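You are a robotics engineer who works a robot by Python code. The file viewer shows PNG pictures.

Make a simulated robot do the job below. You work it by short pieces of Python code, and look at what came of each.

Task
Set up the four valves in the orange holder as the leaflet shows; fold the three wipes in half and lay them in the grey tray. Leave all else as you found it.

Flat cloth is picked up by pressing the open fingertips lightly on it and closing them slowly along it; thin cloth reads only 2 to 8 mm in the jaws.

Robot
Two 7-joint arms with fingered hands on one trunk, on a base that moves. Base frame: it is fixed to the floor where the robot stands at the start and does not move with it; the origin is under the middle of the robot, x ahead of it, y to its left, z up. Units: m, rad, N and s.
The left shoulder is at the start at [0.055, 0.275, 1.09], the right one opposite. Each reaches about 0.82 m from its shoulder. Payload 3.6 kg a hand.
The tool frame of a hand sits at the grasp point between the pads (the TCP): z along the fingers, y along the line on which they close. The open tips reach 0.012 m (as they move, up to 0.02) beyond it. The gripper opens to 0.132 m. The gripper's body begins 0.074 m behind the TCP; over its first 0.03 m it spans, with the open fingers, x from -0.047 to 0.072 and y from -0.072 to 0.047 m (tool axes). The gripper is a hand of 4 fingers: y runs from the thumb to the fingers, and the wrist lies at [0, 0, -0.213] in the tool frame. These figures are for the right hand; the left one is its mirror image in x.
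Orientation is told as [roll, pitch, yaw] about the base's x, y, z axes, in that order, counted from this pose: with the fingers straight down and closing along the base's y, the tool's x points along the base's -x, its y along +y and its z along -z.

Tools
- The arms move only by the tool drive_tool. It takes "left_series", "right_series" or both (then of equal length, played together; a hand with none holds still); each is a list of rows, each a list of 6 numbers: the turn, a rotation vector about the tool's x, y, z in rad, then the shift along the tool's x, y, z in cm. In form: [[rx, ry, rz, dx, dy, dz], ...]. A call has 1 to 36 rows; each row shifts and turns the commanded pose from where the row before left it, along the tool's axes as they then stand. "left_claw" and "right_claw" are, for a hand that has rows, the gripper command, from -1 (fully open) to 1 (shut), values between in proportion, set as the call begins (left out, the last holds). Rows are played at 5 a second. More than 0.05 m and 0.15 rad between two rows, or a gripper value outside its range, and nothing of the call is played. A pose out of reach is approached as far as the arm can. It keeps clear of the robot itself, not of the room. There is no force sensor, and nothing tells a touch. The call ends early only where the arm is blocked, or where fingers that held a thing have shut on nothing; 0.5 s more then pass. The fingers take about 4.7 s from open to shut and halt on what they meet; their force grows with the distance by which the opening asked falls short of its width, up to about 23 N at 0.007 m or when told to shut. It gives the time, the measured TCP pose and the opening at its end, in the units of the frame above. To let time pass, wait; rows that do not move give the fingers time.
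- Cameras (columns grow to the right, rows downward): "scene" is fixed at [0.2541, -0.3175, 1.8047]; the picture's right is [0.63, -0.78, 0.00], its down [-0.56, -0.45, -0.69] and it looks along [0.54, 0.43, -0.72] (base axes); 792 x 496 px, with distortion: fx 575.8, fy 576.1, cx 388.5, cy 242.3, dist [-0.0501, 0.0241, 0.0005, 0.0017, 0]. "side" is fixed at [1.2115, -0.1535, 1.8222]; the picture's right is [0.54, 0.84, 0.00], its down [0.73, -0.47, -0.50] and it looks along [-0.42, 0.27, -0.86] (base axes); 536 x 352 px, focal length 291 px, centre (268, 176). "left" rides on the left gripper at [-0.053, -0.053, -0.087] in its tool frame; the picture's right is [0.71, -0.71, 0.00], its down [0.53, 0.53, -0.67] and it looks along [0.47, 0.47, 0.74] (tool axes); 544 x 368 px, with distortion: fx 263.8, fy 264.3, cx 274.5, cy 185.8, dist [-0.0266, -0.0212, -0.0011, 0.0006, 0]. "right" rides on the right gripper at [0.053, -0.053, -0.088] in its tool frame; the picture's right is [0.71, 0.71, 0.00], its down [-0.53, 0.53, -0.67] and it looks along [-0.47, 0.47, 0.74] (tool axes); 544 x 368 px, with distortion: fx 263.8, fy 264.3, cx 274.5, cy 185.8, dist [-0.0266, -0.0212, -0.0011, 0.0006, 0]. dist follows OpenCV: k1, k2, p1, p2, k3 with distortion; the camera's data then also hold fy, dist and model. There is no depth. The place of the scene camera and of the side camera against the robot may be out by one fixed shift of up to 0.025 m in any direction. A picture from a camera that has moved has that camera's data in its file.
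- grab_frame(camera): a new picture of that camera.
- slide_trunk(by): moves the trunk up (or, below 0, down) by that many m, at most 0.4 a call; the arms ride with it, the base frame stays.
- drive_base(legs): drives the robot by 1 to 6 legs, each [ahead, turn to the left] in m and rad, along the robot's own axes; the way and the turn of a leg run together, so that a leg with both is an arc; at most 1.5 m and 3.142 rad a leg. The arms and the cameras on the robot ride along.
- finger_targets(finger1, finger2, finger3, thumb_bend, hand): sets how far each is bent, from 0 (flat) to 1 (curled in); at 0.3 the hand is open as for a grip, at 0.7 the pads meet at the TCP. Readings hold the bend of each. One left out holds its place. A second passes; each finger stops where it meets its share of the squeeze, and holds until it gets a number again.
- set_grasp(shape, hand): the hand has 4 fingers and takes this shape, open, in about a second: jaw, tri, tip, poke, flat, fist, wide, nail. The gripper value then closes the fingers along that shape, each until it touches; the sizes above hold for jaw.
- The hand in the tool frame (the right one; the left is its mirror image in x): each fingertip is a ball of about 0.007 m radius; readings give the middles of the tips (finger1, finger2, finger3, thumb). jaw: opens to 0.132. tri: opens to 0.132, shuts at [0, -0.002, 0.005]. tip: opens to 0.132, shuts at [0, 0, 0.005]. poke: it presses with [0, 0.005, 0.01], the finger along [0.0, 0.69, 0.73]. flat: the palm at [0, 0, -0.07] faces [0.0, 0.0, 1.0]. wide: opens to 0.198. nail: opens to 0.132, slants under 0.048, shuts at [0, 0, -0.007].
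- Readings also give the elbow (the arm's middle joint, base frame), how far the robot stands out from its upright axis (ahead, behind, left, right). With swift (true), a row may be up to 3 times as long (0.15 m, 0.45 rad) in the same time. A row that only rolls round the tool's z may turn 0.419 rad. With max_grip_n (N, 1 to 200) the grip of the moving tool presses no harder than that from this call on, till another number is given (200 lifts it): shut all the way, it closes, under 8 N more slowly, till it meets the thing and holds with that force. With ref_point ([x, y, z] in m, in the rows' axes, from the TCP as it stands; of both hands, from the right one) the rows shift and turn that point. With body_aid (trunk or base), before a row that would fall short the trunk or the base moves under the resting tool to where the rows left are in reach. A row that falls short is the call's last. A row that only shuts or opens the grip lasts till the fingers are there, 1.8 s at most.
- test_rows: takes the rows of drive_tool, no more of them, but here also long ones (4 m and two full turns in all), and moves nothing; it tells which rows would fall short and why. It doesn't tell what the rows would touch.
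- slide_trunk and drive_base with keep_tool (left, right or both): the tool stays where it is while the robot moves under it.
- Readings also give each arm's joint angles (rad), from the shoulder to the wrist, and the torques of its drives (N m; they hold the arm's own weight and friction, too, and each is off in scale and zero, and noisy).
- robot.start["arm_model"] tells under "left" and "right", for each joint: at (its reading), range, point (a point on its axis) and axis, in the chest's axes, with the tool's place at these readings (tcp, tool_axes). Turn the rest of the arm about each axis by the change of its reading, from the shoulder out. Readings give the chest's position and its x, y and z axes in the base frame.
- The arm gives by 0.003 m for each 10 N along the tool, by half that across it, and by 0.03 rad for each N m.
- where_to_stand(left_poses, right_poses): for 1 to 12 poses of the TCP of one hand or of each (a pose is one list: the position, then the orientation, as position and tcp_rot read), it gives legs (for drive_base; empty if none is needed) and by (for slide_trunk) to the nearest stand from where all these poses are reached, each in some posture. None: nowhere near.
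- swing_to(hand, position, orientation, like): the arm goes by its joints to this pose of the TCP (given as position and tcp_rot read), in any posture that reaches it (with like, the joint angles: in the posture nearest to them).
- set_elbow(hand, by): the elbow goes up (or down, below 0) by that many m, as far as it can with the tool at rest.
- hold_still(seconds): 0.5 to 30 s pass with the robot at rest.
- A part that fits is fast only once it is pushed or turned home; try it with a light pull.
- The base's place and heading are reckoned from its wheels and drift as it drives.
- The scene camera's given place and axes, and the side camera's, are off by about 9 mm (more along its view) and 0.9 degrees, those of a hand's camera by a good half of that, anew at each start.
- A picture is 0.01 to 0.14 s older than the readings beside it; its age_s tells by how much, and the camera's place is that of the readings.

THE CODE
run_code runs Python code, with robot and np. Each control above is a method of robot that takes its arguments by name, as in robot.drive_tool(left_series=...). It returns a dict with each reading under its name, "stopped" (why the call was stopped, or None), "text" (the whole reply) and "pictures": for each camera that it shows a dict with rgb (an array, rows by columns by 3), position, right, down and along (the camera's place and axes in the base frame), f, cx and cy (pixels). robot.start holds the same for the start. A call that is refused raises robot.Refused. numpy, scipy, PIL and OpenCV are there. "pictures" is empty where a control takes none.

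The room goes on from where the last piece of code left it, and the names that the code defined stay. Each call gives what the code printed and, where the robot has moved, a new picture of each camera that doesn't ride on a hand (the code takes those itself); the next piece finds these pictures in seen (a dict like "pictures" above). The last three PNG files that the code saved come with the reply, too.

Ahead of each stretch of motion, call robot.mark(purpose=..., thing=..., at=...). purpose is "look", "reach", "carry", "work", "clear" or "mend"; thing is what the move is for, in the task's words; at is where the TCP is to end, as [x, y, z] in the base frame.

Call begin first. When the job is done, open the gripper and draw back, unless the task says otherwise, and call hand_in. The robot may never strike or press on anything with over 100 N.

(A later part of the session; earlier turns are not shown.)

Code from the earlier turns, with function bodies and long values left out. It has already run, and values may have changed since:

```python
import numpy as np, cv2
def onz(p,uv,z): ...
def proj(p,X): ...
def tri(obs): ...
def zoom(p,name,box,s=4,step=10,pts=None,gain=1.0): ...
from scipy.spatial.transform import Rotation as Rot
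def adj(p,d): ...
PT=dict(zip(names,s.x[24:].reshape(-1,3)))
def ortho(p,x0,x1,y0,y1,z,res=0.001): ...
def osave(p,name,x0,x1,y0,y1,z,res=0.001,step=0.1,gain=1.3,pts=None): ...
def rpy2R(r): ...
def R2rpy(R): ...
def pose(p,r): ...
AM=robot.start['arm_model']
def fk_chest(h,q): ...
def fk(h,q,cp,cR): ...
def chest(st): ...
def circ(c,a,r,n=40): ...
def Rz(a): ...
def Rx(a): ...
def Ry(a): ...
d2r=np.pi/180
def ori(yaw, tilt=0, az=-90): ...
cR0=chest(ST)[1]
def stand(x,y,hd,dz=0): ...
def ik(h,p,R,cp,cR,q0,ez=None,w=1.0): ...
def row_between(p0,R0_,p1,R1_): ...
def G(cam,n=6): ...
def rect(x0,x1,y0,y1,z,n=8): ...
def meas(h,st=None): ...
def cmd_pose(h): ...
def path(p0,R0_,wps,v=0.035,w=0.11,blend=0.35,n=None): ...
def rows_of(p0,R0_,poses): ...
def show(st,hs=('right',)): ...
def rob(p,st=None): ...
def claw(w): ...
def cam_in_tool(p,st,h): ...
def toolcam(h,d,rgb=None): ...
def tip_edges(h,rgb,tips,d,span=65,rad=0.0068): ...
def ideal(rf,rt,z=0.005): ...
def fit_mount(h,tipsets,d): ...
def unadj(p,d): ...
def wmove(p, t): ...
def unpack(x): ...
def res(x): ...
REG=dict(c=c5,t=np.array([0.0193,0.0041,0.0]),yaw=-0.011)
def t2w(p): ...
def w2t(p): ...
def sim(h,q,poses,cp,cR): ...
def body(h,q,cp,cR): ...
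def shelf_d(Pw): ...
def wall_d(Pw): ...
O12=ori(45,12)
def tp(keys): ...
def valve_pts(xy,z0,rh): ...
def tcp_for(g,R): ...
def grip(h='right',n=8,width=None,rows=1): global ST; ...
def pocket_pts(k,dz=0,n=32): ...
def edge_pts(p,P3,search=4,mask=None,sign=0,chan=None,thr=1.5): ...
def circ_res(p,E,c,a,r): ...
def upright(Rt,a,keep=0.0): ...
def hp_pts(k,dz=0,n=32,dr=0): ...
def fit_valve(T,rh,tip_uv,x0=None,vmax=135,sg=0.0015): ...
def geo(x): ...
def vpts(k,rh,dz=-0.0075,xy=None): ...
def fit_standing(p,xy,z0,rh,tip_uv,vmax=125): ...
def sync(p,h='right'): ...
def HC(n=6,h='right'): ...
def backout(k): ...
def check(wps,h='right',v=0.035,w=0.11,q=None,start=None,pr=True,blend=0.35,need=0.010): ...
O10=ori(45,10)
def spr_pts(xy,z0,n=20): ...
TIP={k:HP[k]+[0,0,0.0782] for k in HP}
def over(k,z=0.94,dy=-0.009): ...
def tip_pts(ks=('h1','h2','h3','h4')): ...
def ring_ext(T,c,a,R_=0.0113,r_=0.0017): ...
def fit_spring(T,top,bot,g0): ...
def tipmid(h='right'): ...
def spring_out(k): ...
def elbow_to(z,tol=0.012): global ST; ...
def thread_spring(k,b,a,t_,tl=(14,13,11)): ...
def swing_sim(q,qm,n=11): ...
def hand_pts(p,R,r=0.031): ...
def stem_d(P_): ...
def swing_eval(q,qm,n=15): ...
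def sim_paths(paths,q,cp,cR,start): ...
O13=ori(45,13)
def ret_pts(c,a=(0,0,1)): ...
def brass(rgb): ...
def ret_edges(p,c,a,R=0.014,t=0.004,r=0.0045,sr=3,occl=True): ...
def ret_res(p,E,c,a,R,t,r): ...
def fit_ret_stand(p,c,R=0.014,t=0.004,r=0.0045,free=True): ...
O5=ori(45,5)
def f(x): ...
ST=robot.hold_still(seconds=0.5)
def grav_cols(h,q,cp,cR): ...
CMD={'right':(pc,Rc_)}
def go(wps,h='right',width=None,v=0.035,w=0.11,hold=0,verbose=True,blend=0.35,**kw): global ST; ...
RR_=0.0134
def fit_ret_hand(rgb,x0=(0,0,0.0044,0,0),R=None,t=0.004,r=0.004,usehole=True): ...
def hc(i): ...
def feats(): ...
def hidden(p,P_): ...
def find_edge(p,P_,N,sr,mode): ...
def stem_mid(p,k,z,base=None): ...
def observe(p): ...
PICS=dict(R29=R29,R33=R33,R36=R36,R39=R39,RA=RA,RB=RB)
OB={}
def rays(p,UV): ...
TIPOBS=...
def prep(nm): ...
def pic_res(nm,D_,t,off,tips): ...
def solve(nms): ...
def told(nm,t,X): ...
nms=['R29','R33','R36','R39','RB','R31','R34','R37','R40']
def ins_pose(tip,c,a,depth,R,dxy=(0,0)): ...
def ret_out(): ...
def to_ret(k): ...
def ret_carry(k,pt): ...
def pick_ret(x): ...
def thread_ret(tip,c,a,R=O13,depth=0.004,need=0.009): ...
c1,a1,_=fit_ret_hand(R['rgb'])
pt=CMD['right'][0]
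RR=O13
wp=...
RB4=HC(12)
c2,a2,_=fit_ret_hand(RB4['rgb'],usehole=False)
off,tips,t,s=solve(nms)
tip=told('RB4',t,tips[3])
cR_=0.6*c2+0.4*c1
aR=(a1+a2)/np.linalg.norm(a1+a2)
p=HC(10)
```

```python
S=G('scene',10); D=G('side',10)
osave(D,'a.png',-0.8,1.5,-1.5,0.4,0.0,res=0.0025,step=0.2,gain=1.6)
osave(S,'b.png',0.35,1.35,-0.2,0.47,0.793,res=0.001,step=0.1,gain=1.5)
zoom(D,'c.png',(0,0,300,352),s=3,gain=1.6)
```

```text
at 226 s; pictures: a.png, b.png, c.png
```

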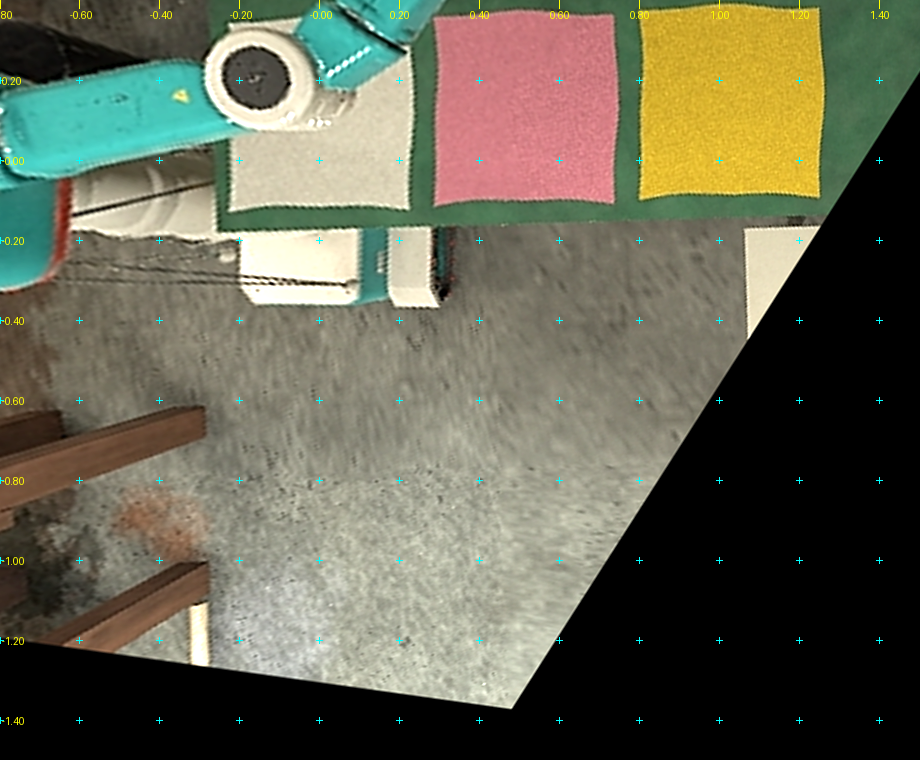

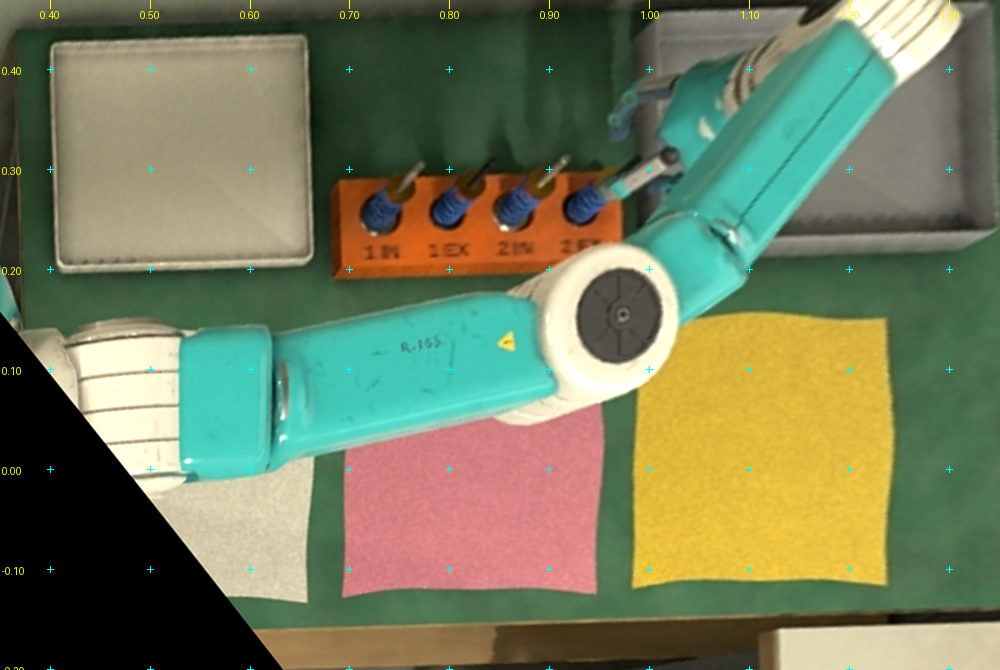

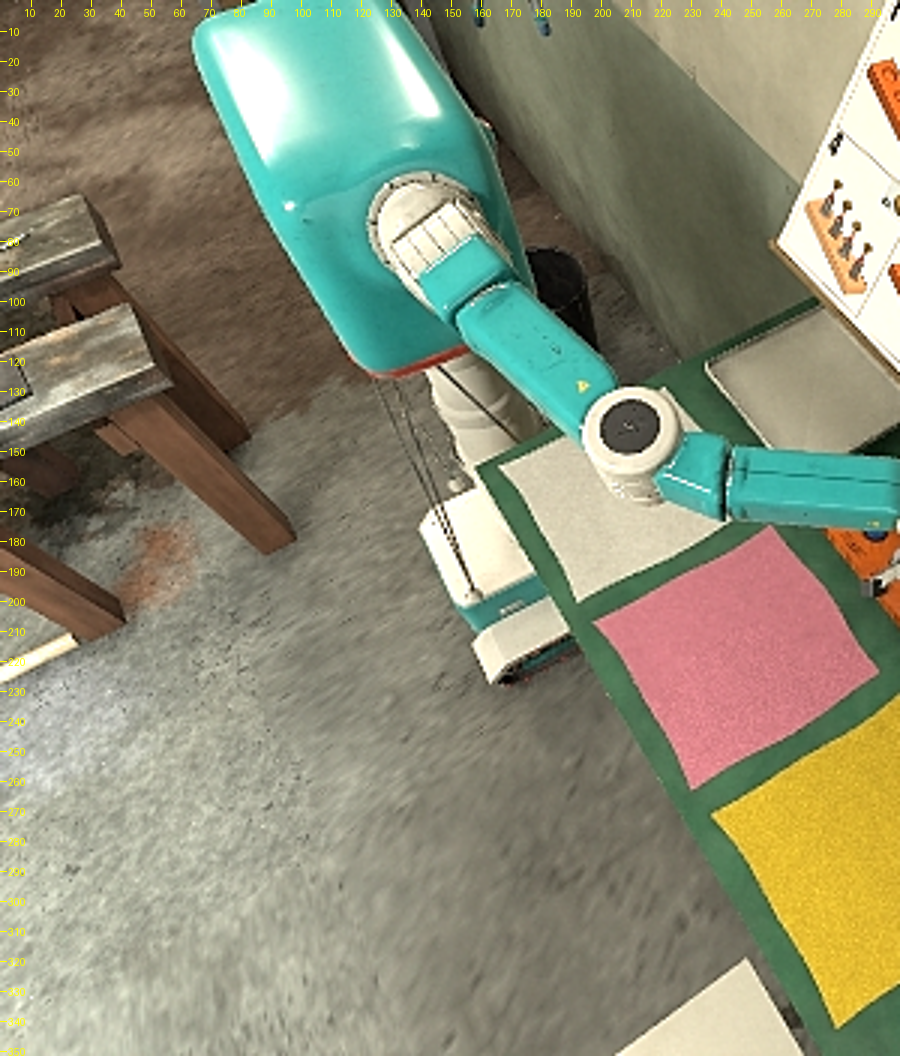

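```python
zoom(S,'a.png',(420,270,720,496),s=4,gain=2.2)
for z,tilt in ((0.81,0),(0.81,20),(0.93,45),(1.08,30)):
    R_=ori(0,tilt,-90)
    out=[]
    for y in (0.9,):
        r=robot.where_to_stand(right_poses=[[0.37,y,z]+[float(v) for v in R2rpy(R_)]])
        print(z,tilt,{k:v for k,v in r.items() if k not in('pictures',)})
```

```text
0.81 0 {'stopped': None, 'text': 'legs: None\nby: None', 'legs': None, 'by': None}
0.81 20 {'stopped': None, 'text': 'legs: [[0.0, 0.464], [0.1677, 0.0], [0.0, 0.583]]\nby: -0.1', 'legs': [[0.0, 0.464], [0.1677, 0.0], [0.0, 0.583]], 'by': -0.1}
0.93 45 {'stopped': None, 'text': 'legs: [[0.0, 0.464], [0.1677, 0.0], [0.0, 0.583]]\nby: 0.0', 'legs': [[0.0, 0.464], [0.1677, 0.0], [0.0, 0.583]], 'by': 0.0}
1.08 30 {'stopped': None, 'text': 'legs: [[0.0, 0.464], [0.1677, 0.0], [0.0, 0.583]]\nby: 0.1', 'legs': [[0.0, 0.464], [0.1677, 0.0], [0.0, 0.583]], 'by': 0.1}
at 226 s; pictures: scene, side, a.png
```

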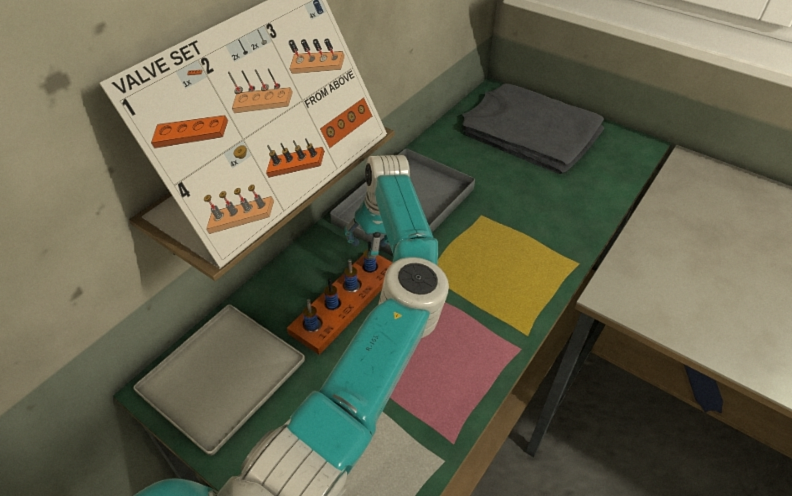

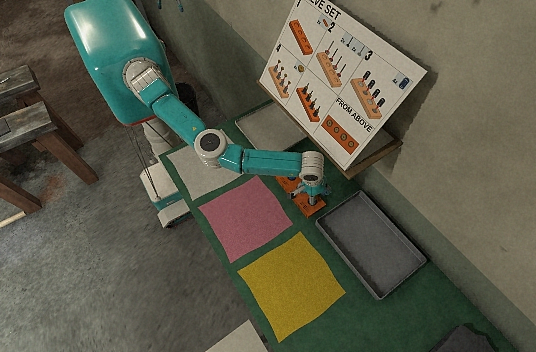

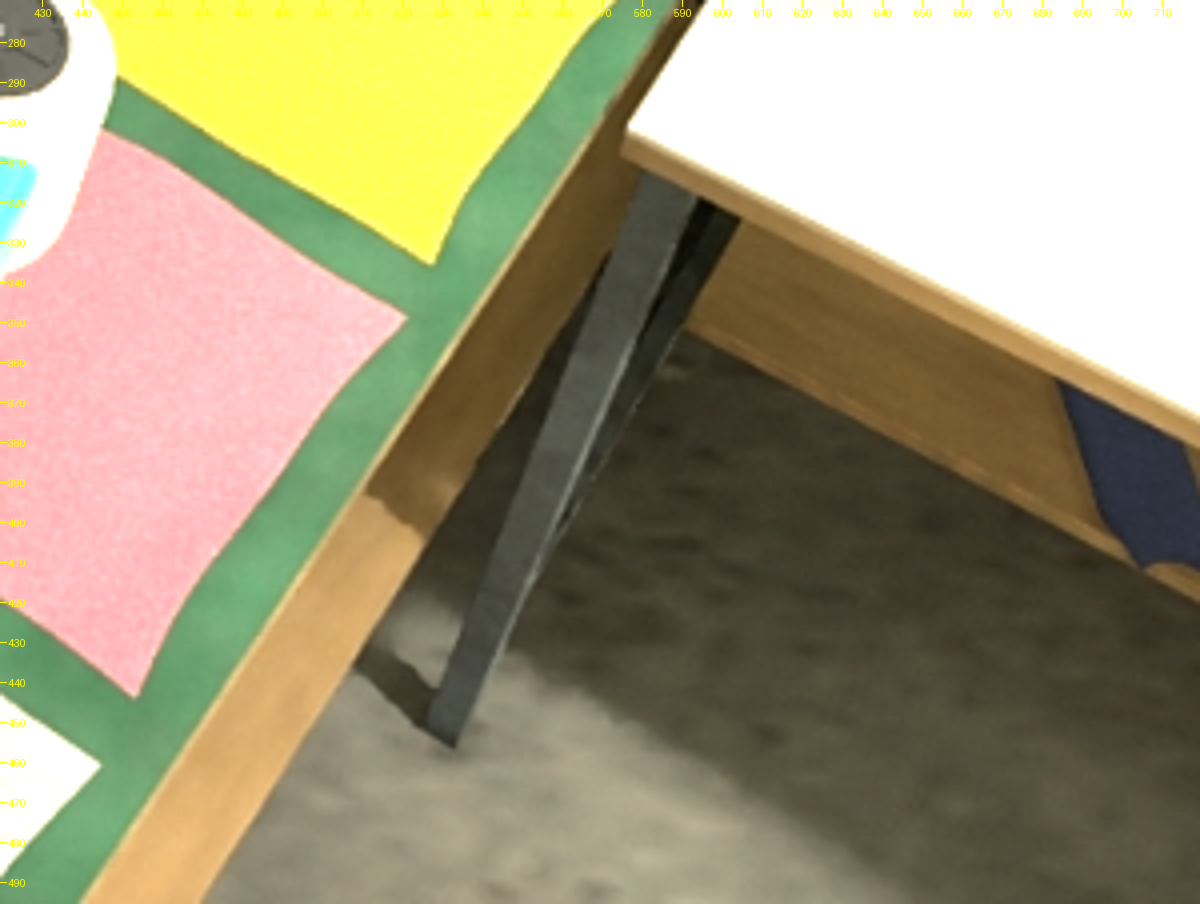

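```python
for uv in [(471,495),(524,406),(571,334)]:
    print(uv,[np.round(onz(S,uv,z),3) for z in (0.1,0.2,0.3,0.4)])
for uv in [(440,494),(510,392),(571,297)]:
    print('top edge',uv,np.round(onz(S,uv,0.793),3))
print('leg foot',[np.round(onz(S,uv,0.0),3) for uv in [(526,451),(533,456)]])
print('table corner',np.round(onz(S,(576,302),0.78),3))
print(cR0, REG)
for k in 'wpy':
    print(k,[np.round(PT[k+c],4) for c in 'ABCD'])
```

```text
(471, 495) [array([ 0.895, -0.12 ,  0.1  ]), array([ 0.858, -0.131,  0.2  ]), array([ 0.82 , -0.143,  0.3  ]), array([ 0.783, -0.155,  0.4  ])]
(524, 406) [array([ 1.237, -0.102,  0.1  ]), array([ 1.179, -0.115,  0.2  ]), array([ 1.122, -0.128,  0.3  ]), array([ 1.064, -0.14 ,  0.4  ])]
(571, 334) [array([ 1.587, -0.097,  0.1  ]), array([ 1.508, -0.11 ,  0.2  ]), array([ 1.429, -0.123,  0.3  ]), array([ 1.351, -0.136,  0.4  ])]
top edge (440, 494) [ 0.604 -0.159  0.793]
top edge (510, 392) [ 0.846 -0.155  0.793]
top edge (571, 297) [ 1.132 -0.144  0.793]
leg foot [array([ 1.159, -0.172, -0.   ]), array([ 1.158, -0.198,  0.   ])]
table corner [ 1.137 -0.157  0.78 ]
[[ 0.9978  0.      0.0666]
 [ 0.      1.      0.    ]
 [-0.0666  0.      0.9978]] {'c': array([0.4093, 0.157 , 1.0191]), 't': array([0.0193, 0.0041, 0.    ]), 'yaw': -0.011}
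w [array([0.6561, 0.1339, 0.7929]), array([ 0.6572, -0.1318,  0.793 ]), array([0.4024, 0.1312, 0.793 ]), array([ 0.402 , -0.1352,  0.7929])]
p [array([0.9453, 0.143 , 0.7929]), array([ 0.946 , -0.1233,  0.7929]), array([0.6912, 0.1397, 0.7929]), array([ 0.6918, -0.1267,  0.7927])]
y [array([1.2358, 0.1522, 0.7929]), array([ 1.2361, -0.1151,  0.7929]), array([0.9812, 0.1479, 0.7929]), array([ 0.982 , -0.1184,  0.7929])]
at 226 s; pictures: none, as the robot has not moved
```

```python
def stand2(x,y,hd,dz=0):
    t=0.0666-0.48*dz
    return np.array([x,y,0])+Rz(hd*d2r)@np.array([0.015-0.117*dz,0,1.0673+dz]),Rz(hd*d2r)@Rot.from_rotvec([0,t,0]).as_matrix()
def report(h,q,start,wps,cp,cR,name='',v=0.035,world=lambda P:P):
    poses=path(start[0],start[1],wps,v,0.11); qs=np.array(sim(h,q,poses,cp,cR)); lim=np.array(AM[h]['range'])
    err=max(np.linalg.norm(fk(h,qq,cp,cR)[0]-P_[0]) for qq,P_ in zip(qs,poses))
    mar=np.minimum(qs-lim[:,0],lim[:,1]-qs).min(0)
    sh=min(shelf_d(world(P_)).min()-r_ for qq in qs for k,(P_,r_) in body(h,qq,cp,cR).items())
    el=np.array([fk(h,qq,cp,cR)[2][3] for qq in qs])
    print('%-14s %-5s n%d err %.4f j4 %.2f..%.2f maxj2 %.2f margins'%(name,h,len(poses),err,qs[:,3].min(),qs[:,3].max(),qs[:,1].max()),np.round(mar,2),'shelf %.3f'%sh,'elbow z %.2f..%.2f'%(el[:,2].min(),el[:,2].max()),'maxdq %.2f'%np.abs(np.diff(qs,axis=0)).max())
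    return qs[-1],poses[-1]
cp,cR=chest(ST)
O0=ori(0)
wpr=ret_out()+[([0.62,0.14,0.91],ori(30,8),0.04),([0.44,0.19,0.93],ori(15,3),0.04),([0.30,0.245,0.93],O0,0.04)]
qR,pR=report('right',ST['right_joint angles'],meas('right'),wpr,cp,cR,'tuck',world=t2w)
print(np.round(qR,2))
qL,pL=report('left',ST['left_joint angles'],meas('left'),[([-0.10,0.245,0.93],O0)],cp,cR,'tuck',world=t2w)
print(np.round(qL,2))
def plan(xb,yb,dz,lean=5,qL=qL,qR=qR):
    cp,cR=stand2(xb,yb,90,dz); Q={'left':qL,'right':qR}; P={h:fk(h,Q[h],cp,cR)[:2] for h in Q}
    def run(h,wps,name):
        Q[h],P[h]=report(h,Q[h],P[h],wps,cp,cR,name)
    for k,(xl,xr,ym,xlay) in dict(pink=(0.712,0.937,0.008,0.712),yellow=(1.0,1.228,0.017,0.80),white=(0.42,0.647,0.0,0.66)).items():
        for h,x,s in (('left',xl,180),('right',xr,0)):
            O=ori(0,lean,s); x2=x-xl+xlay
            run(h,[([x,ym,0.86],O),([x,ym,0.803],O)],k+' pinch')
            run(h,[([x,ym,0.94],O),([x2,0.10,0.94],O),([x2,-0.03,0.815],Rot.from_rotvec([20*d2r,0,0]).as_matrix()@O)],k+' fold')
        run('left',[([0.55,-0.02,0.93],O0)],'left away')
        Y=90
        run('right',[([xlay+0.1,0.03,0.88],ori(Y/2,15)),([xlay,0.03,0.805],ori(Y,15))],k+' end')
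        run('right',[([xlay+0.24,0.05,1.05],ori(Y,20)),([1.2,0.14,1.085],ori(Y,25)),([1.275,0.295,1.075],ori(Y,35,-95)),([1.04,0.295,0.815],ori(Y,20))],k+' tray')
        run('right',[([1.07,0.2,0.93],ori(Y/2,10))],'back')
plan(0.825,-0.41,0.07)
print()
plan(0.825,-0.41,0.0)
```

```text
tuck           right n21 err 0.0000 j4 0.80..2.38 maxj2 2.82 margins [ 0.2  -0.25  1.63  0.13  0.85  0.61  1.54] shelf 0.012 elbow z 1.11..1.32 maxdq 0.27
[-0.95  2.82  0.93  2.09  2.01 -0.85  1.17]
tuck           left  n18 err 0.0000 j4 2.24..2.30 maxj2 1.30 margins [1.65 1.27 1.64 0.21 1.2  0.17 1.29] shelf 0.547 elbow z 1.10..1.20 maxdq 0.11
[ 1.09  0.98 -0.93  2.24 -1.66  1.74 -1.71]
pink pinch     left  n9 err 0.0000 j4 1.78..2.23 maxj2 0.97 margins [1.87 1.04 1.44 0.28 0.9  0.26 1.12] shelf 0.203 elbow z 1.02..1.09 maxdq 0.10
pink fold      left  n15 err 0.0000 j4 1.56..2.18 maxj2 0.71 margins [1.68 1.03 1.33 0.34 0.46 0.3  0.98] shelf 0.122 elbow z 1.01..1.10 maxdq 0.16
pink pinch     right n8 err 0.0000 j4 1.61..2.08 maxj2 3.21 margins [-0.16 -0.64  1.56  0.43  0.81  1.16  1.83] shelf 0.209 elbow z 1.22..1.32 maxdq 0.11
pink fold      right n15 err 0.0000 j4 1.35..2.06 maxj2 3.28 margins [-0.15 -0.72  1.42  0.46  0.64  0.96  0.7 ] shelf 0.128 elbow z 1.22..1.29 maxdq 0.47
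left away      left  n9 err 0.0000 j4 2.11..2.22 maxj2 1.19 margins [1.89 1.11 1.33 0.29 0.48 0.37 0.99] shelf 0.217 elbow z 1.01..1.13 maxdq 0.14
pink end       right n18 err 0.0000 j4 0.93..2.05 maxj2 3.88 margins [-0.15 -1.31  1.46  0.46  0.93  1.09  0.71] shelf 0.238 elbow z 1.15..1.30 maxdq 0.32
pink tray      right n36 err 0.0646 j4 0.15..1.80 maxj2 3.87 margins [-0.53 -1.3   1.32  0.12  0.64  0.98  1.31] shelf 0.072 elbow z 1.10..1.35 maxdq 0.30
back           right n11 err 0.0515 j4 -0.49..0.15 maxj2 3.71 margins [-0.54 -1.15  1.39 -0.52  0.59  0.48  1.56] shelf 0.043 elbow z 1.09..1.11 maxdq 0.19
yellow pinch   left  n18 err 0.0000 j4 0.54..2.11 maxj2 1.18 margins [1.48 0.07 1.37 0.4  1.   0.34 0.98] shelf 0.201 elbow z 1.07..1.13 maxdq 0.20
yellow fold    left  n19 err 0.0000 j4 0.55..1.98 maxj2 0.46 margins [1.36 0.08 1.21 0.52 0.51 0.36 0.98] shelf 0.119 elbow z 1.02..1.13 maxdq 0.16
yellow pinch   right n13 err 0.0000 j4 -1.22..-0.50 maxj2 3.81 margins [-0.9  -1.25  1.16 -1.26  0.59  0.23  2.07] shelf 0.066 elbow z 0.99..1.08 maxdq 0.13
yellow fold    right n19 err 0.0000 j4 -1.75..-1.03 maxj2 4.53 margins [-0.96 -1.97  1.16 -1.79  0.44  0.04  2.12] shelf 0.130 elbow z 0.99..1.06 maxdq 0.17
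left away      left  n11 err 0.0000 j4 1.99..2.17 maxj2 1.22 margins [1.82 0.85 1.22 0.34 0.51 0.43 0.99] shelf 0.217 elbow z 1.03..1.14 maxdq 0.10
yellow end     right n18 err 0.0000 j4 -1.75..-0.96 maxj2 4.58 margins [-0.96 -2.02  1.21 -1.79  0.45  0.56  1.66] shelf 0.242 elbow z 1.02..1.03 maxdq 0.07
yellow tray    right n34 err 0.0575 j4 -1.52..0.11 maxj2 4.58 margins [-0.85 -2.01  1.4  -1.55  0.43  0.07  0.82] shelf 0.069 elbow z 1.02..1.19 maxdq 0.30
back           right n11 err 0.0461 j4 -0.49..0.11 maxj2 3.68 margins [-0.55 -1.12  1.6  -0.53  0.34  0.44  1.54] shelf 0.043 elbow z 1.07..1.10 maxdq 0.19
white pinch    left  n9 err 0.0000 j4 1.81..2.11 maxj2 1.42 margins [1.83 1.14 1.48 0.4  1.2  0.43 0.47] shelf 0.211 elbow z 1.11..1.14 maxdq 0.12
white fold     left  n20 err 0.0000 j4 1.60..2.25 maxj2 1.50 margins [1.65 1.07 1.27 0.26 0.5  0.42 0.47] shelf 0.111 elbow z 1.05..1.17 maxdq 0.16
white pinch    right n19 err 0.0112 j4 -0.71..0.24 maxj2 4.32 margins [-0.59 -1.76  1.56 -0.75  0.35  0.34  2.11] shelf 0.064 elbow z 1.04..1.10 maxdq 0.23
white fold     right n20 err 0.0084 j4 0.24..1.98 maxj2 4.19 margins [-0.29 -1.63  1.48  0.2   0.25  0.77  1.5 ] shelf 0.118 elbow z 1.09..1.31 maxdq 0.27
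left away      left  n7 err 0.0000 j4 2.12..2.26 maxj2 1.24 margins [1.77 1.32 1.27 0.25 0.52 0.47 0.99] shelf 0.217 elbow z 1.05..1.15 maxdq 0.18
white end      right n18 err 0.0000 j4 0.39..1.98 maxj2 4.17 margins [-0.26 -1.6   1.52  0.35  0.46  0.95  1.5 ] shelf 0.234 elbow z 1.10..1.30 maxdq 0.17
white tray     right n37 err 0.0610 j4 0.11..1.75 maxj2 4.14 margins [-0.53 -1.57  1.41  0.08  0.53  0.97  1.3 ] shelf 0.070 elbow z 1.09..1.36 maxdq 0.30
back           right n11 err 0.0485 j4 -0.49..0.11 maxj2 3.70 margins [-0.54 -1.13  1.5  -0.53  0.46  0.46  1.54] shelf 0.043 elbow z 1.08..1.10 maxdq 0.19

pink pinch     left  n8 err 0.0000 j4 1.89..2.23 maxj2 0.97 margins [1.76 1.09 1.53 0.28 1.03 0.26 1.2 ] shelf 0.205 elbow z 0.98..1.02 maxdq 0.09
pink fold      left  n15 err 0.0000 j4 1.58..2.29 maxj2 0.75 margins [1.55 1.07 1.43 0.22 0.65 0.19 1.02] shelf 0.123 elbow z 0.98..1.06 maxdq 0.17
pink pinch     right n8 err 0.0000 j4 1.73..2.08 maxj2 3.09 margins [ 0.03 -0.53  1.5   0.43  0.73  1.14  1.83] shelf 0.209 elbow z 1.20..1.24 maxdq 0.10
pink fold      right n15 err 0.0000 j4 1.38..2.18 maxj2 3.18 margins [ 0.03 -0.62  1.39  0.33  0.57  0.84  0.85] shelf 0.128 elbow z 1.20..1.27 maxdq 0.39
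left away      left  n9 err 0.0000 j4 2.13..2.30 maxj2 1.23 margins [1.77 1.15 1.44 0.21 0.66 0.23 1.02] shelf 0.217 elbow z 0.98..1.08 maxdq 0.14
pink end       right n18 err 0.0000 j4 1.10..2.17 maxj2 3.76 margins [ 0.03 -1.19  1.35  0.34  0.88  1.01  0.87] shelf 0.237 elbow z 1.14..1.27 maxdq 0.26
pink tray      right n36 err 0.0249 j4 -0.11..1.73 maxj2 3.75 margins [-0.4  -1.18  1.23 -0.15  0.71  0.77  1.23] shelf 0.059 elbow z 1.05..1.29 maxdq 0.40
back           right n11 err 0.0208 j4 0.20..0.94 maxj2 3.45 margins [-0.4  -0.89  1.36  0.17  0.64  0.82  1.63] shelf 0.051 elbow z 1.05..1.19 maxdq 0.26
yellow pinch   left  n18 err 0.0000 j4 0.80..2.13 maxj2 1.22 margins [1.34 0.21 1.39 0.39 1.07 0.22 1.03] shelf 0.202 elbow z 1.03..1.08 maxdq 0.18
yellow fold    left  n19 err 0.0000 j4 0.81..2.09 maxj2 0.51 margins [1.2  0.21 1.31 0.42 0.68 0.27 1.06] shelf 0.120 elbow z 1.00..1.10 maxdq 0.17
yellow pinch   right n13 err 0.0000 j4 0.96..1.72 maxj2 3.04 margins [-0.03 -0.47  1.49  0.79  0.64  0.83  2.62] shelf 0.075 elbow z 1.19..1.22 maxdq 0.13
yellow fold    right n19 err 0.0000 j4 1.46..2.30 maxj2 3.01 margins [-0.02 -0.45  1.6   0.22  0.49  0.83  0.91] shelf 0.134 elbow z 1.19..1.28 maxdq 0.59
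left away      left  n11 err 0.0000 j4 2.10..2.23 maxj2 1.26 margins [1.67 0.9  1.31 0.28 0.69 0.28 1.02] shelf 0.217 elbow z 1.00..1.10 maxdq 0.10
yellow end     right n18 err 0.0000 j4 1.48..2.29 maxj2 3.53 margins [ 0.14 -0.96  1.51  0.22  0.84  1.21  0.92] shelf 0.239 elbow z 1.19..1.30 maxdq 0.36
yellow tray    right n34 err 0.0275 j4 -0.11..1.87 maxj2 3.52 margins [-0.38 -0.96  1.39 -0.15  0.56  0.78  1.23] shelf 0.059 elbow z 1.06..1.29 maxdq 0.49
back           right n11 err 0.0211 j4 0.21..0.95 maxj2 3.45 margins [-0.39 -0.89  1.5   0.18  0.49  0.87  1.62] shelf 0.051 elbow z 1.05..1.20 maxdq 0.26
white pinch    left  n9 err 0.0000 j4 1.92..2.13 maxj2 1.52 margins [1.72 1.05 1.64 0.38 1.3  0.29 0.49] shelf 0.211 elbow z 1.07..1.10 maxdq 0.12
white fold     left  n20 err 0.0000 j4 1.62..2.37 maxj2 1.56 margins [1.55 1.   1.41 0.14 0.69 0.28 0.49] shelf 0.111 elbow z 1.01..1.11 maxdq 0.17
white pinch    right n19 err 0.0000 j4 0.56..1.17 maxj2 4.05 margins [ 0.03 -1.48  1.57  0.52  0.14  0.84  2.04] shelf 0.070 elbow z 1.09..1.22 maxdq 0.12
white fold     right n20 err 0.0000 j4 0.56..2.09 maxj2 4.05 margins [ 0.05 -1.48  1.51  0.42  0.1   0.7   1.65] shelf 0.118 elbow z 1.10..1.29 maxdq 0.23
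left away      left  n7 err 0.0000 j4 2.13..2.37 maxj2 1.27 margins [1.68 1.29 1.42 0.14 0.72 0.31 1.01] shelf 0.217 elbow z 1.01..1.10 maxdq 0.18
white end      right n18 err 0.0000 j4 0.73..2.09 maxj2 3.99 margins [ 0.06 -1.43  1.46  0.42  0.41  0.96  1.66] shelf 0.233 elbow z 1.11..1.28 maxdq 0.13
white tray     right n37 err 0.0247 j4 -0.11..1.68 maxj2 3.98 margins [-0.36 -1.41  1.39 -0.15  0.5   0.78  1.23] shelf 0.060 elbow z 1.06..1.31 maxdq 0.37
back           right n11 err 0.0220 j4 0.29..0.95 maxj2 3.43 margins [-0.36 -0.86  1.6   0.25  0.36  0.9   1.65] shelf 0.050 elbow z 1.06..1.20 maxdq 0.26
at 226 s; pictures: none, as the robot has not moved
```

```python
cp,cR=chest(ST)
for nm,mid in dict(a=[([0.62,0.17,0.86],ori(45,10),0.04),([0.46,0.20,0.86],ori(30,3),0.04),([0.30,0.245,0.90],O0,0.04)],
                   b=[([0.62,0.17,0.86],ori(45,10),0.04),([0.48,0.28,0.86],ori(30,3),0.04),([0.30,0.30,0.89],O0,0.04)],
                   c=[([0.62,0.17,0.86],ori(45,0),0.04),([0.48,0.28,0.86],ori(45,0),0.04),([0.30,0.30,0.89],ori(20),0.04)]).items():
    q_,p_=report('right',ST['right_joint angles'],meas('right'),ret_out()+mid,cp,cR,nm,world=t2w); print(np.round(q_,2))
# with a lowered elbow part-way
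q1,p1=report('right',ST['right_joint angles'],meas('right'),ret_out()+[([0.76,0.14,0.90],ori(35,8),0.04)],cp,cR,'part',world=t2w); print(np.round(q1,2))
for ez in (1.05,1.02,0.99):
    q2,e,pts,_=ik('right',p1[0],p1[1],cp,cR,q1,ez=ez,w=5); print(np.round(q2,2),pts[3])
    q_,p_=report('right',q2,p1,[([0.5,0.19,0.91],ori(15,3),0.04),([0.30,0.25,0.92],O0,0.04)],cp,cR,'low%.2f'%ez,world=t2w); print(np.round(q_,2))
```

```text
a              right n22 err 0.0000 j4 0.80..2.28 maxj2 2.92 margins [ 0.22 -0.35  1.76  0.24  0.84  0.61  1.54] shelf 0.012 elbow z 1.11..1.33 maxdq 0.37
[-0.93  2.92  0.8   2.08  2.03 -0.7   1.17]
b              right n22 err 0.0000 j4 0.80..2.15 maxj2 3.05 margins [ 0.14 -0.48  1.85  0.36  0.58  0.61  1.54] shelf -0.022 elbow z 1.11..1.32 maxdq 0.40
[-0.95  3.05  0.71  1.85  2.28 -0.67  0.88]
c              right n22 err 0.0000 j4 0.80..2.10 maxj2 1.80 margins [0.48 0.76 1.85 0.42 1.13 0.07 1.54] shelf 0.007 elbow z 1.01..1.21 maxdq 0.47
[ 0.88  0.73 -0.71  1.99  1.2  -1.94  0.82]
part           right n10 err 0.0000 j4 0.80..1.73 maxj2 1.58 margins [0.26 0.99 1.86 0.76 1.11 0.61 1.54] shelf 0.011 elbow z 1.11..1.16 maxdq 0.28
[-0.89  1.47  0.71  1.73  1.62 -1.27 -0.77]
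[-0.47  1.18  0.7   1.75  1.32 -1.68 -0.82] [ 0.6741 -0.1592  1.05  ]
low1.05        right n15 err 0.0000 j4 1.77..2.37 maxj2 1.24 margins [ 0.69  1.08  1.87  0.14  1.51 -0.12  1.7 ] shelf 0.019 elbow z 0.99..1.05 maxdq 0.21
[ 0.81  0.68 -0.58  2.19  1.25 -2.13  1.31]
[-0.36  1.09  0.73  1.76  1.22 -1.79 -0.85] [ 0.6657 -0.1478  1.02  ]
low1.02        right n15 err 0.0000 j4 1.77..2.37 maxj2 1.09 margins [ 0.79  0.93  1.84  0.14  1.61 -0.29  1.78] shelf 0.017 elbow z 0.95..1.02 maxdq 0.20
[ 0.73  0.53 -0.45  2.18  1.12 -2.3   1.22]
[-0.26  0.99  0.77  1.76  1.11 -1.92 -0.91] [ 0.6545 -0.1305  0.99  ]
low0.99        right n15 err 0.0000 j4 1.78..2.37 maxj2 0.99 margins [ 0.9   0.71  1.8   0.14  1.76 -0.5   1.98] shelf 0.016 elbow z 0.91..0.99 maxdq 0.19
[ 0.65  0.31 -0.3   2.18  0.86 -2.5   1.02]
at 226 s; pictures: none, as the robot has not moved
```

```python
MIR=np.array([1,1,1,1,-1,-1,-1])
for args in ((0.825,-0.41,0.07),(0.825,-0.41,0.0),(0.84,-0.41,0.02)):
    print(args); plan(*args,qR=qL*MIR); print()
```

```text
err 0.0000 j4 0.68..1.35 maxj2 0.81 margins [1.38 0.13 1.15 0.64 1.33 0.62 1.72] shelf 0.064 elbow z 1.08..1.16 maxdq 0.13
white fold     right n20 err 0.0000 j4 0.69..2.08 maxj2 0.63 margins [1.26 0.14 1.02 0.44 1.26 0.52 1.15] shelf 0.120 elbow z 1.08..1.16 maxdq 0.16
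left away      left  n7 err 0.0000 j4 2.12..2.26 maxj2 1.24 margins [1.77 1.32 1.27 0.25 0.52 0.47 0.99] shelf 0.217 elbow z 1.05..1.15 maxdq 0.18
white end      right n18 err 0.0000 j4 0.80..2.07 maxj2 0.58 margins [1.34 0.15 0.98 0.44 1.51 0.65 1.16] shelf 0.239 elbow z 1.08..1.15 maxdq 0.15
white tray     right n37 err 0.0037 j4 0.23..1.92 maxj2 1.38 margins [1.14 0.17 0.98 0.2  1.28 0.56 1.68] shelf 0.061 elbow z 1.08..1.26 maxdq 0.20
back           right n11 err 0.0027 j4 0.23..1.20 maxj2 0.81 margins [1.45 0.65 1.09 0.2  1.27 0.71 1.71] shelf 0.051 elbow z 1.08..1.17 maxdq 0.21

(0.825, -0.41, 0.0)
pink pinch     left  n8 err 0.0000 j4 1.89..2.23 maxj2 0.97 margins [1.76 1.09 1.53 0.28 1.03 0.26 1.2 ] shelf 0.205 elbow z 0.98..1.02 maxdq 0.09
pink fold      left  n15 err 0.0000 j4 1.58..2.29 maxj2 0.75 margins [1.55 1.07 1.43 0.22 0.65 0.19 1.02] shelf 0.123 elbow z 0.98..1.06 maxdq 0.17
pink pinch     right n9 err 0.0000 j4 1.89..2.23 maxj2 0.97 margins [1.74 1.1  1.51 0.28 1.2  0.26 1.3 ] shelf 0.213 elbow z 0.99..1.02 maxdq 0.08
pink fold      right n15 err 0.0000 j4 1.58..2.29 maxj2 0.76 margins [1.53 1.08 1.41 0.22 1.29 0.21 1.35] shelf 0.130 elbow z 0.99..1.07 maxdq 0.17
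left away      left  n9 err 0.0000 j4 2.13..2.30 maxj2 1.23 margins [1.77 1.15 1.44 0.21 0.66 0.23 1.02] shelf 0.217 elbow z 0.98..1.08 maxdq 0.14
pink end       right n18 err 0.0000 j4 1.28..2.29 maxj2 0.75 margins [1.38 0.45 1.19 0.23 1.62 0.36 1.35] shelf 0.236 elbow z 0.99..1.06 maxdq 0.12
pink tray      right n36 err 0.0000 j4 0.69..1.90 maxj2 1.33 margins [1.24 0.46 1.19 0.61 1.3  0.26 1.62] shelf 0.063 elbow z 1.04..1.17 maxdq 0.17
back           right n11 err 0.0000 j4 0.70..1.24 maxj2 0.81 margins [1.51 0.89 1.41 0.66 1.47 0.38 1.94] shelf 0.051 elbow z 1.04..1.09 maxdq 0.13
yellow pinch   left  n18 err 0.0000 j4 0.80..2.13 maxj2 1.22 margins [1.34 0.21 1.39 0.39 1.07 0.22 1.03] shelf 0.202 elbow z 1.03..1.08 maxdq 0.18
yellow fold    left  n19 err 0.0000 j4 0.81..2.09 maxj2 0.51 margins [1.2  0.21 1.31 0.42 0.68 0.27 1.06] shelf 0.120 elbow z 1.00..1.10 maxdq 0.17
yellow pinch   right n13 err 0.0000 j4 1.25..1.87 maxj2 1.45 margins [1.51 1.12 1.54 0.64 1.23 0.36 2.38] shelf 0.075 elbow z 1.06..1.09 maxdq 0.11
yellow fold    right n19 err 0.0000 j4 1.65..2.41 maxj2 1.50 margins [1.59 1.07 1.49 0.1  1.1  0.27 1.51] shelf 0.129 elbow z 1.01..1.11 maxdq 0.17
left away      left  n11 err 0.0000 j4 2.10..2.23 maxj2 1.26 margins [1.67 0.9  1.31 0.28 0.69 0.28 1.02] shelf 0.217 elbow z 1.00..1.10 maxdq 0.10
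yellow end     right n18 err 0.0000 j4 1.64..2.41 maxj2 1.08 margins [1.46 0.73 1.19 0.1  1.6  0.38 1.52] shelf 0.243 elbow z 1.01..1.06 maxdq 0.11
yellow tray    right n34 err 0.0000 j4 0.69..2.02 maxj2 1.35 margins [1.31 0.74 1.19 0.49 1.25 0.33 1.62] shelf 0.063 elbow z 1.04..1.17 maxdq 0.17
back           right n11 err 0.0000 j4 0.70..1.24 maxj2 0.83 margins [1.48 0.9  1.38 0.66 1.44 0.41 1.95] shelf 0.051 elbow z 1.04..1.09 maxdq 0.13
white pinch    left  n9 err 0.0000 j4 1.92..2.13 maxj2 1.52 margins [1.72 1.05 1.64 0.38 1.3  0.29 0.49] shelf 0.211 elbow z 1.07..1.10 maxdq 0.12
white fold     left  n20 err 0.0000 j4 1.62..2.37 maxj2 1.56 margins [1.55 1.   1.41 0.14 0.69 0.28 0.49] shelf 0.111 elbow z 1.01..1.11 maxdq 0.17
white pinch    right n19 err 0.0000 j4 0.89..1.40 maxj2 0.82 margins [1.34 0.22 1.38 0.86 1.44 0.35 1.65] shelf 0.064 elbow z 1.03..1.09 maxdq 0.14
white fold     right n20 err 0.0000 j4 0.89..2.19 maxj2 0.61 margins [1.21 0.22 1.35 0.33 1.37 0.25 1.27] shelf 0.121 elbow z 0.99..1.10 maxdq 0.18
left away      left  n7 err 0.0000 j4 2.13..2.37 maxj2 1.27 margins [1.68 1.29 1.42 0.14 0.72 0.31 1.01] shelf 0.217 elbow z 1.01..1.10 maxdq 0.18
white end      right n18 err 0.0000 j4 0.99..2.18 maxj2 0.59 margins [1.31 0.26 1.2  0.33 1.61 0.35 1.28] shelf 0.236 elbow z 0.99..1.07 maxdq 0.14
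white tray     right n37 err 0.0000 j4 0.69..1.85 maxj2 1.32 margins [1.18 0.27 1.2  0.65 1.32 0.25 1.62] shelf 0.063 elbow z 1.04..1.18 maxdq 0.17
back           right n11 err 0.0000 j4 0.70..1.24 maxj2 0.81 margins [1.51 0.89 1.41 0.66 1.47 0.38 1.94] shelf 0.051 elbow z 1.04..1.09 maxdq 0.13

(0.84, -0.41, 0.02)
pink pinch     left  n7 err 0.0000 j4 1.89..2.23 maxj2 0.97 margins [1.81 1.12 1.52 0.29 1.   0.26 1.16] shelf 0.205 elbow z 0.99..1.04 maxdq 0.10
pink fold      left  n15 err 0.0000 j4 1.60..2.29 maxj2 0.79 margins [1.6  1.1  1.42 0.22 0.6  0.22 1.  ] shelf 0.122 elbow z 0.99..1.07 maxdq 0.16
pink pinch     right n9 err 0.0000 j4 1.84..2.23 maxj2 0.97 margins [1.76 1.05 1.47 0.28 1.21 0.26 1.3 ] shelf 0.213 elbow z 1.00..1.04 maxdq 0.09
pink fold      right n15 err 0.0000 j4 1.55..2.23 maxj2 0.70 margins [1.56 1.03 1.36 0.28 1.34 0.24 1.34] shelf 0.131 elbow z 1.00..1.08 maxdq 0.17
left away      left  n9 err 0.0000 j4 2.13..2.30 maxj2 1.26 margins [1.83 1.19 1.43 0.21 0.61 0.29 0.97] shelf 0.217 elbow z 0.99..1.10 maxdq 0.14
pink end       right n18 err 0.0000 j4 1.17..2.23 maxj2 0.69 margins [1.4  0.37 1.16 0.28 1.65 0.39 1.34] shelf 0.237 elbow z 1.00..1.07 maxdq 0.13
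pink tray      right n36 err 0.0000 j4 0.58..1.90 maxj2 1.31 margins [1.25 0.38 1.16 0.54 1.33 0.31 1.69] shelf 0.063 elbow z 1.05..1.19 maxdq 0.16
back           right n11 err 0.0000 j4 0.59..1.23 maxj2 0.78 margins [1.52 0.81 1.38 0.56 1.48 0.43 1.92] shelf 0.051 elbow z 1.05..1.10 maxdq 0.14
yellow pinch   left  n18 err 0.0000 j4 0.87..2.13 maxj2 1.26 margins [1.41 0.25 1.37 0.39 1.03 0.26 0.97] shelf 0.202 elbow z 1.03..1.10 maxdq 0.17
yellow fold    left  n19 err 0.0000 j4 0.88..2.11 maxj2 0.54 margins [1.27 0.25 1.29 0.41 0.62 0.29 1.05] shelf 0.119 elbow z 1.00..1.10 maxdq 0.17
yellow pinch   right n13 err 0.0000 j4 1.24..1.87 maxj2 1.40 margins [1.52 1.16 1.5  0.64 1.27 0.41 2.34] shelf 0.075 elbow z 1.07..1.10 maxdq 0.11
yellow fold    right n19 err 0.0000 j4 1.64..2.37 maxj2 1.46 margins [1.61 1.1  1.41 0.14 1.13 0.32 1.47] shelf 0.129 elbow z 1.02..1.12 maxdq 0.17
left away      left  n11 err 0.0000 j4 2.11..2.24 maxj2 1.30 margins [1.74 0.93 1.29 0.28 0.63 0.34 0.96] shelf 0.217 elbow z 1.00..1.11 maxdq 0.11
yellow end     right n18 err 0.0000 j4 1.55..2.37 maxj2 1.02 margins [1.46 0.67 1.14 0.15 1.63 0.42 1.48] shelf 0.242 elbow z 1.02..1.08 maxdq 0.11
yellow tray    right n34 err 0.0000 j4 0.58..2.02 maxj2 1.34 margins [1.3  0.67 1.14 0.49 1.28 0.38 1.69] shelf 0.063 elbow z 1.05..1.19 maxdq 0.16
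back           right n11 err 0.0000 j4 0.59..1.23 maxj2 0.79 margins [1.49 0.82 1.32 0.56 1.43 0.47 1.93] shelf 0.051 elbow z 1.06..1.11 maxdq 0.14
white pinch    left  n9 err 0.0000 j4 1.87..2.13 maxj2 1.52 margins [1.78 1.05 1.6  0.38 1.29 0.34 0.44] shelf 0.211 elbow z 1.09..1.11 maxdq 0.12
white fold     left  n20 err 0.0000 j4 1.64..2.36 maxj2 1.57 margins [1.6  0.99 1.39 0.15 0.63 0.32 0.44] shelf 0.111 elbow z 1.02..1.13 maxdq 0.17
white pinch    right n19 err 0.0000 j4 0.71..1.36 maxj2 0.79 margins [1.34 0.13 1.34 0.68 1.43 0.41 1.71] shelf 0.064 elbow z 1.04..1.11 maxdq 0.13
white fold     right n20 err 0.0000 j4 0.72..2.12 maxj2 0.58 margins [1.21 0.13 1.26 0.39 1.36 0.31 1.24] shelf 0.121 elbow z 1.01..1.11 maxdq 0.17
left away      left  n7 err 0.0000 j4 2.13..2.36 maxj2 1.31 margins [1.73 1.25 1.4  0.15 0.66 0.37 0.96] shelf 0.216 elbow z 1.03..1.12 maxdq 0.19
white end      right n18 err 0.0000 j4 0.83..2.12 maxj2 0.55 margins [1.32 0.16 1.15 0.39 1.59 0.42 1.24] shelf 0.238 elbow z 1.01..1.09 maxdq 0.14
white tray     right n37 err 0.0000 j4 0.58..1.86 maxj2 1.32 margins [1.18 0.18 1.16 0.54 1.32 0.32 1.69] shelf 0.063 elbow z 1.05..1.20 maxdq 0.17
back           right n11 err 0.0000 j4 0.59..1.23 maxj2 0.79 margins [1.5  0.82 1.35 0.56 1.45 0.45 1.93] shelf 0.051 elbow z 1.05..1.11 maxdq 0.14
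at 226 s; pictures: none, as the robot has not moved
```

```python
wp=ret_out()[:1]+[([0.88,0.19,0.905],O12,0.025),([0.87,0.12,0.94],ori(40,10),0.035)]
qe,pe=check(wp,need=0.009)
robot.mark(purpose='clear',thing='valves in the orange holder',at=[0.87,0.12,0.94])
go(wp)
p=HC(8); PICS['OUT']=p
zoom(p,'a.png',(0,0,544,368),s=2,gain=1.3)
robot.mark(purpose='reach',thing='wipes',at=[0.87,-0.43,0.94])
ST=robot.drive_base(legs=[[-0.56,0.0]])
print(ST['stopped'],ST['robot x, y, heading'],ST['stands out'],ST['clock'])
```

```text
8 rows; clearances {('wrist', 'shelf'): (0.0119, 0), ('neck', 'shelf'): (0.0272, 0)} | end elbow [ 0.6904 -0.1437  1.1606] max j4 1.25 max j2 1.6 min j6 -1.4
8 rows; t 227.6 None err mm [ 0.2 -0.5  1.3] pos [0.8702 0.1195 0.9413] w 0.0435 elbow [0.6899, -0.1448, 1.1609] q [-0.803, 1.525, 0.731, 1.257, 1.74, -1.384, -1.279] tau [0.33, 9.21, 4.71, 0.23]
None [0.0949, -0.6703, 1.557] [0.4, 0.26, 0.59, 0.82] 230.8
at 231 s; pictures: scene, side, a.png
```

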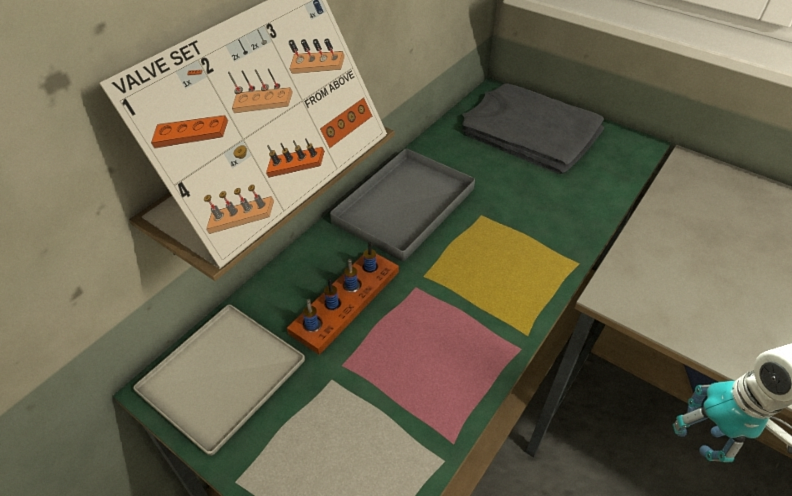

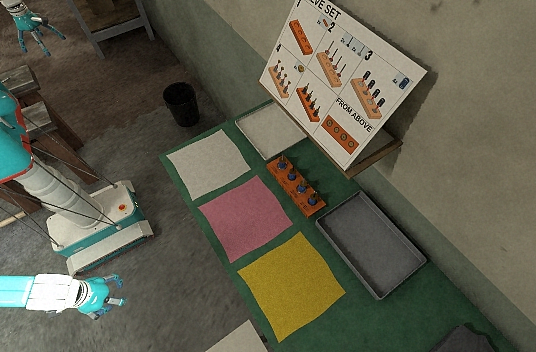

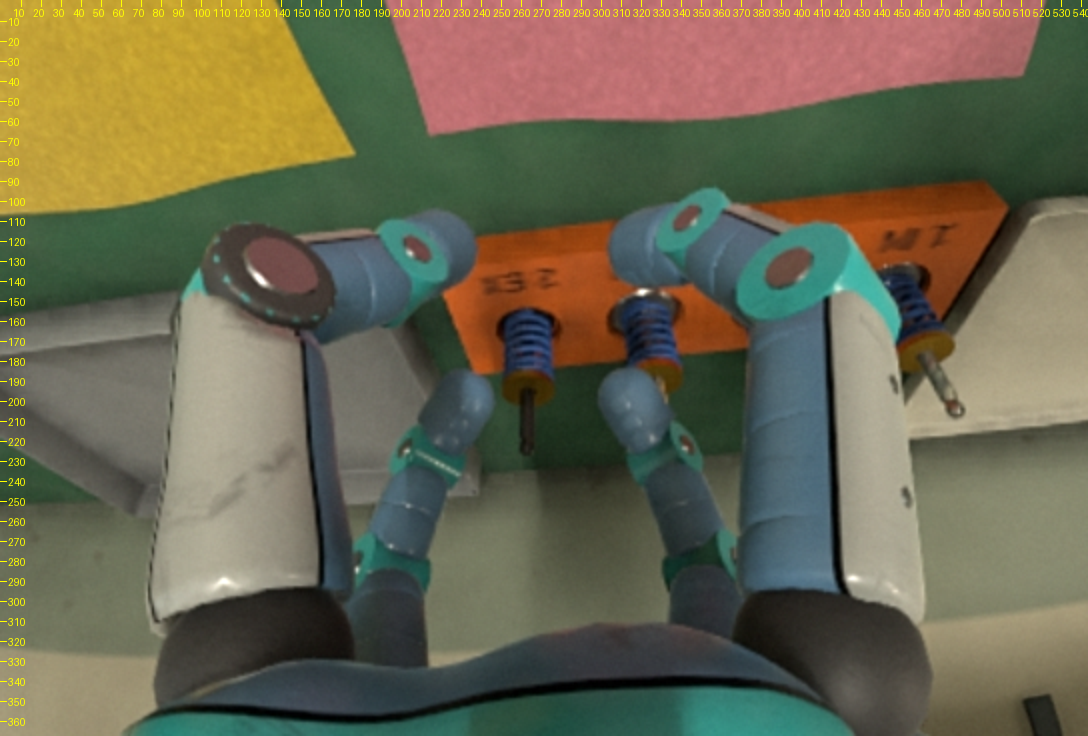

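```python
S0=G('scene',12); D0=G('side',12); HC(2)
osave(S0,'a.png',0.35,1.35,-0.2,0.47,0.793,res=0.001,step=0.1,gain=1.5)
bx=[t2w(rob([a,b,z])) for a in (-.25,.25) for b in (-.23,.23) for z in (0,0.12)]
zoom(D0,'b.png',(0,60,200,330),s=4,gain=1.5,pts=proj(D0,np.array(bx)))
cp,cR=chest(ST)
hd=ST['robot x, y, heading'][2]
Rr=Rz(hd-np.pi/2)@O0
pR_=rob([0.37,-0.15,0.985]); pL_=rob([0.37,0.15,0.985])
q2,e,pts,_=ik('right',pR_,Rr,cp,cR,qL*MIR,ez=1.12,w=3); print(np.round(q2,2),e,pts[3])
q0=np.array(ST['right_joint angles'])
for s in np.linspace(0,1,9):
    pp_,RR,pts,_=fk('right',q0+(q2-q0)*s,cp,cR); print(np.round(pp_,2),np.round(pts[3],2))
qe,pe=report('left',ST['left_joint angles'],meas('left'),[(pL_,Rr)],cp,cR,'tuck',world=t2w);print(np.round(qe,2))
```

```text
[ 1.28  0.81 -0.9   2.1   1.59 -1.84  1.52] 1.583982367523994e-08 [ 0.5247 -0.35    1.12  ]
[ 0.87 -0.45  0.94] [ 0.69 -0.71  1.16]
[ 0.8  -0.41  0.9 ] [ 0.69 -0.7   1.12]
[ 0.73 -0.37  0.87] [ 0.69 -0.67  1.08]
[ 0.63 -0.32  0.86] [ 0.68 -0.63  1.04]
[ 0.53 -0.28  0.87] [ 0.66 -0.57  1.02]
[ 0.44 -0.26  0.89] [ 0.64 -0.51  1.02]
[ 0.36 -0.26  0.93] [ 0.61 -0.45  1.04]
[ 0.29 -0.28  0.96] [ 0.57 -0.39  1.07]
[ 0.25 -0.3   0.98] [ 0.52 -0.35  1.12]
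tuck           left  n18 err 0.0000 j4 2.10..2.29 maxj2 1.30 margins [1.64 1.22 1.66 0.23 1.31 0.15 1.36] shelf 0.741 elbow z 1.12..1.20 maxdq 0.10
[ 1.28  0.82 -0.9   2.1  -1.55  1.84 -1.64]
at 231 s; pictures: a.png, b.png
```

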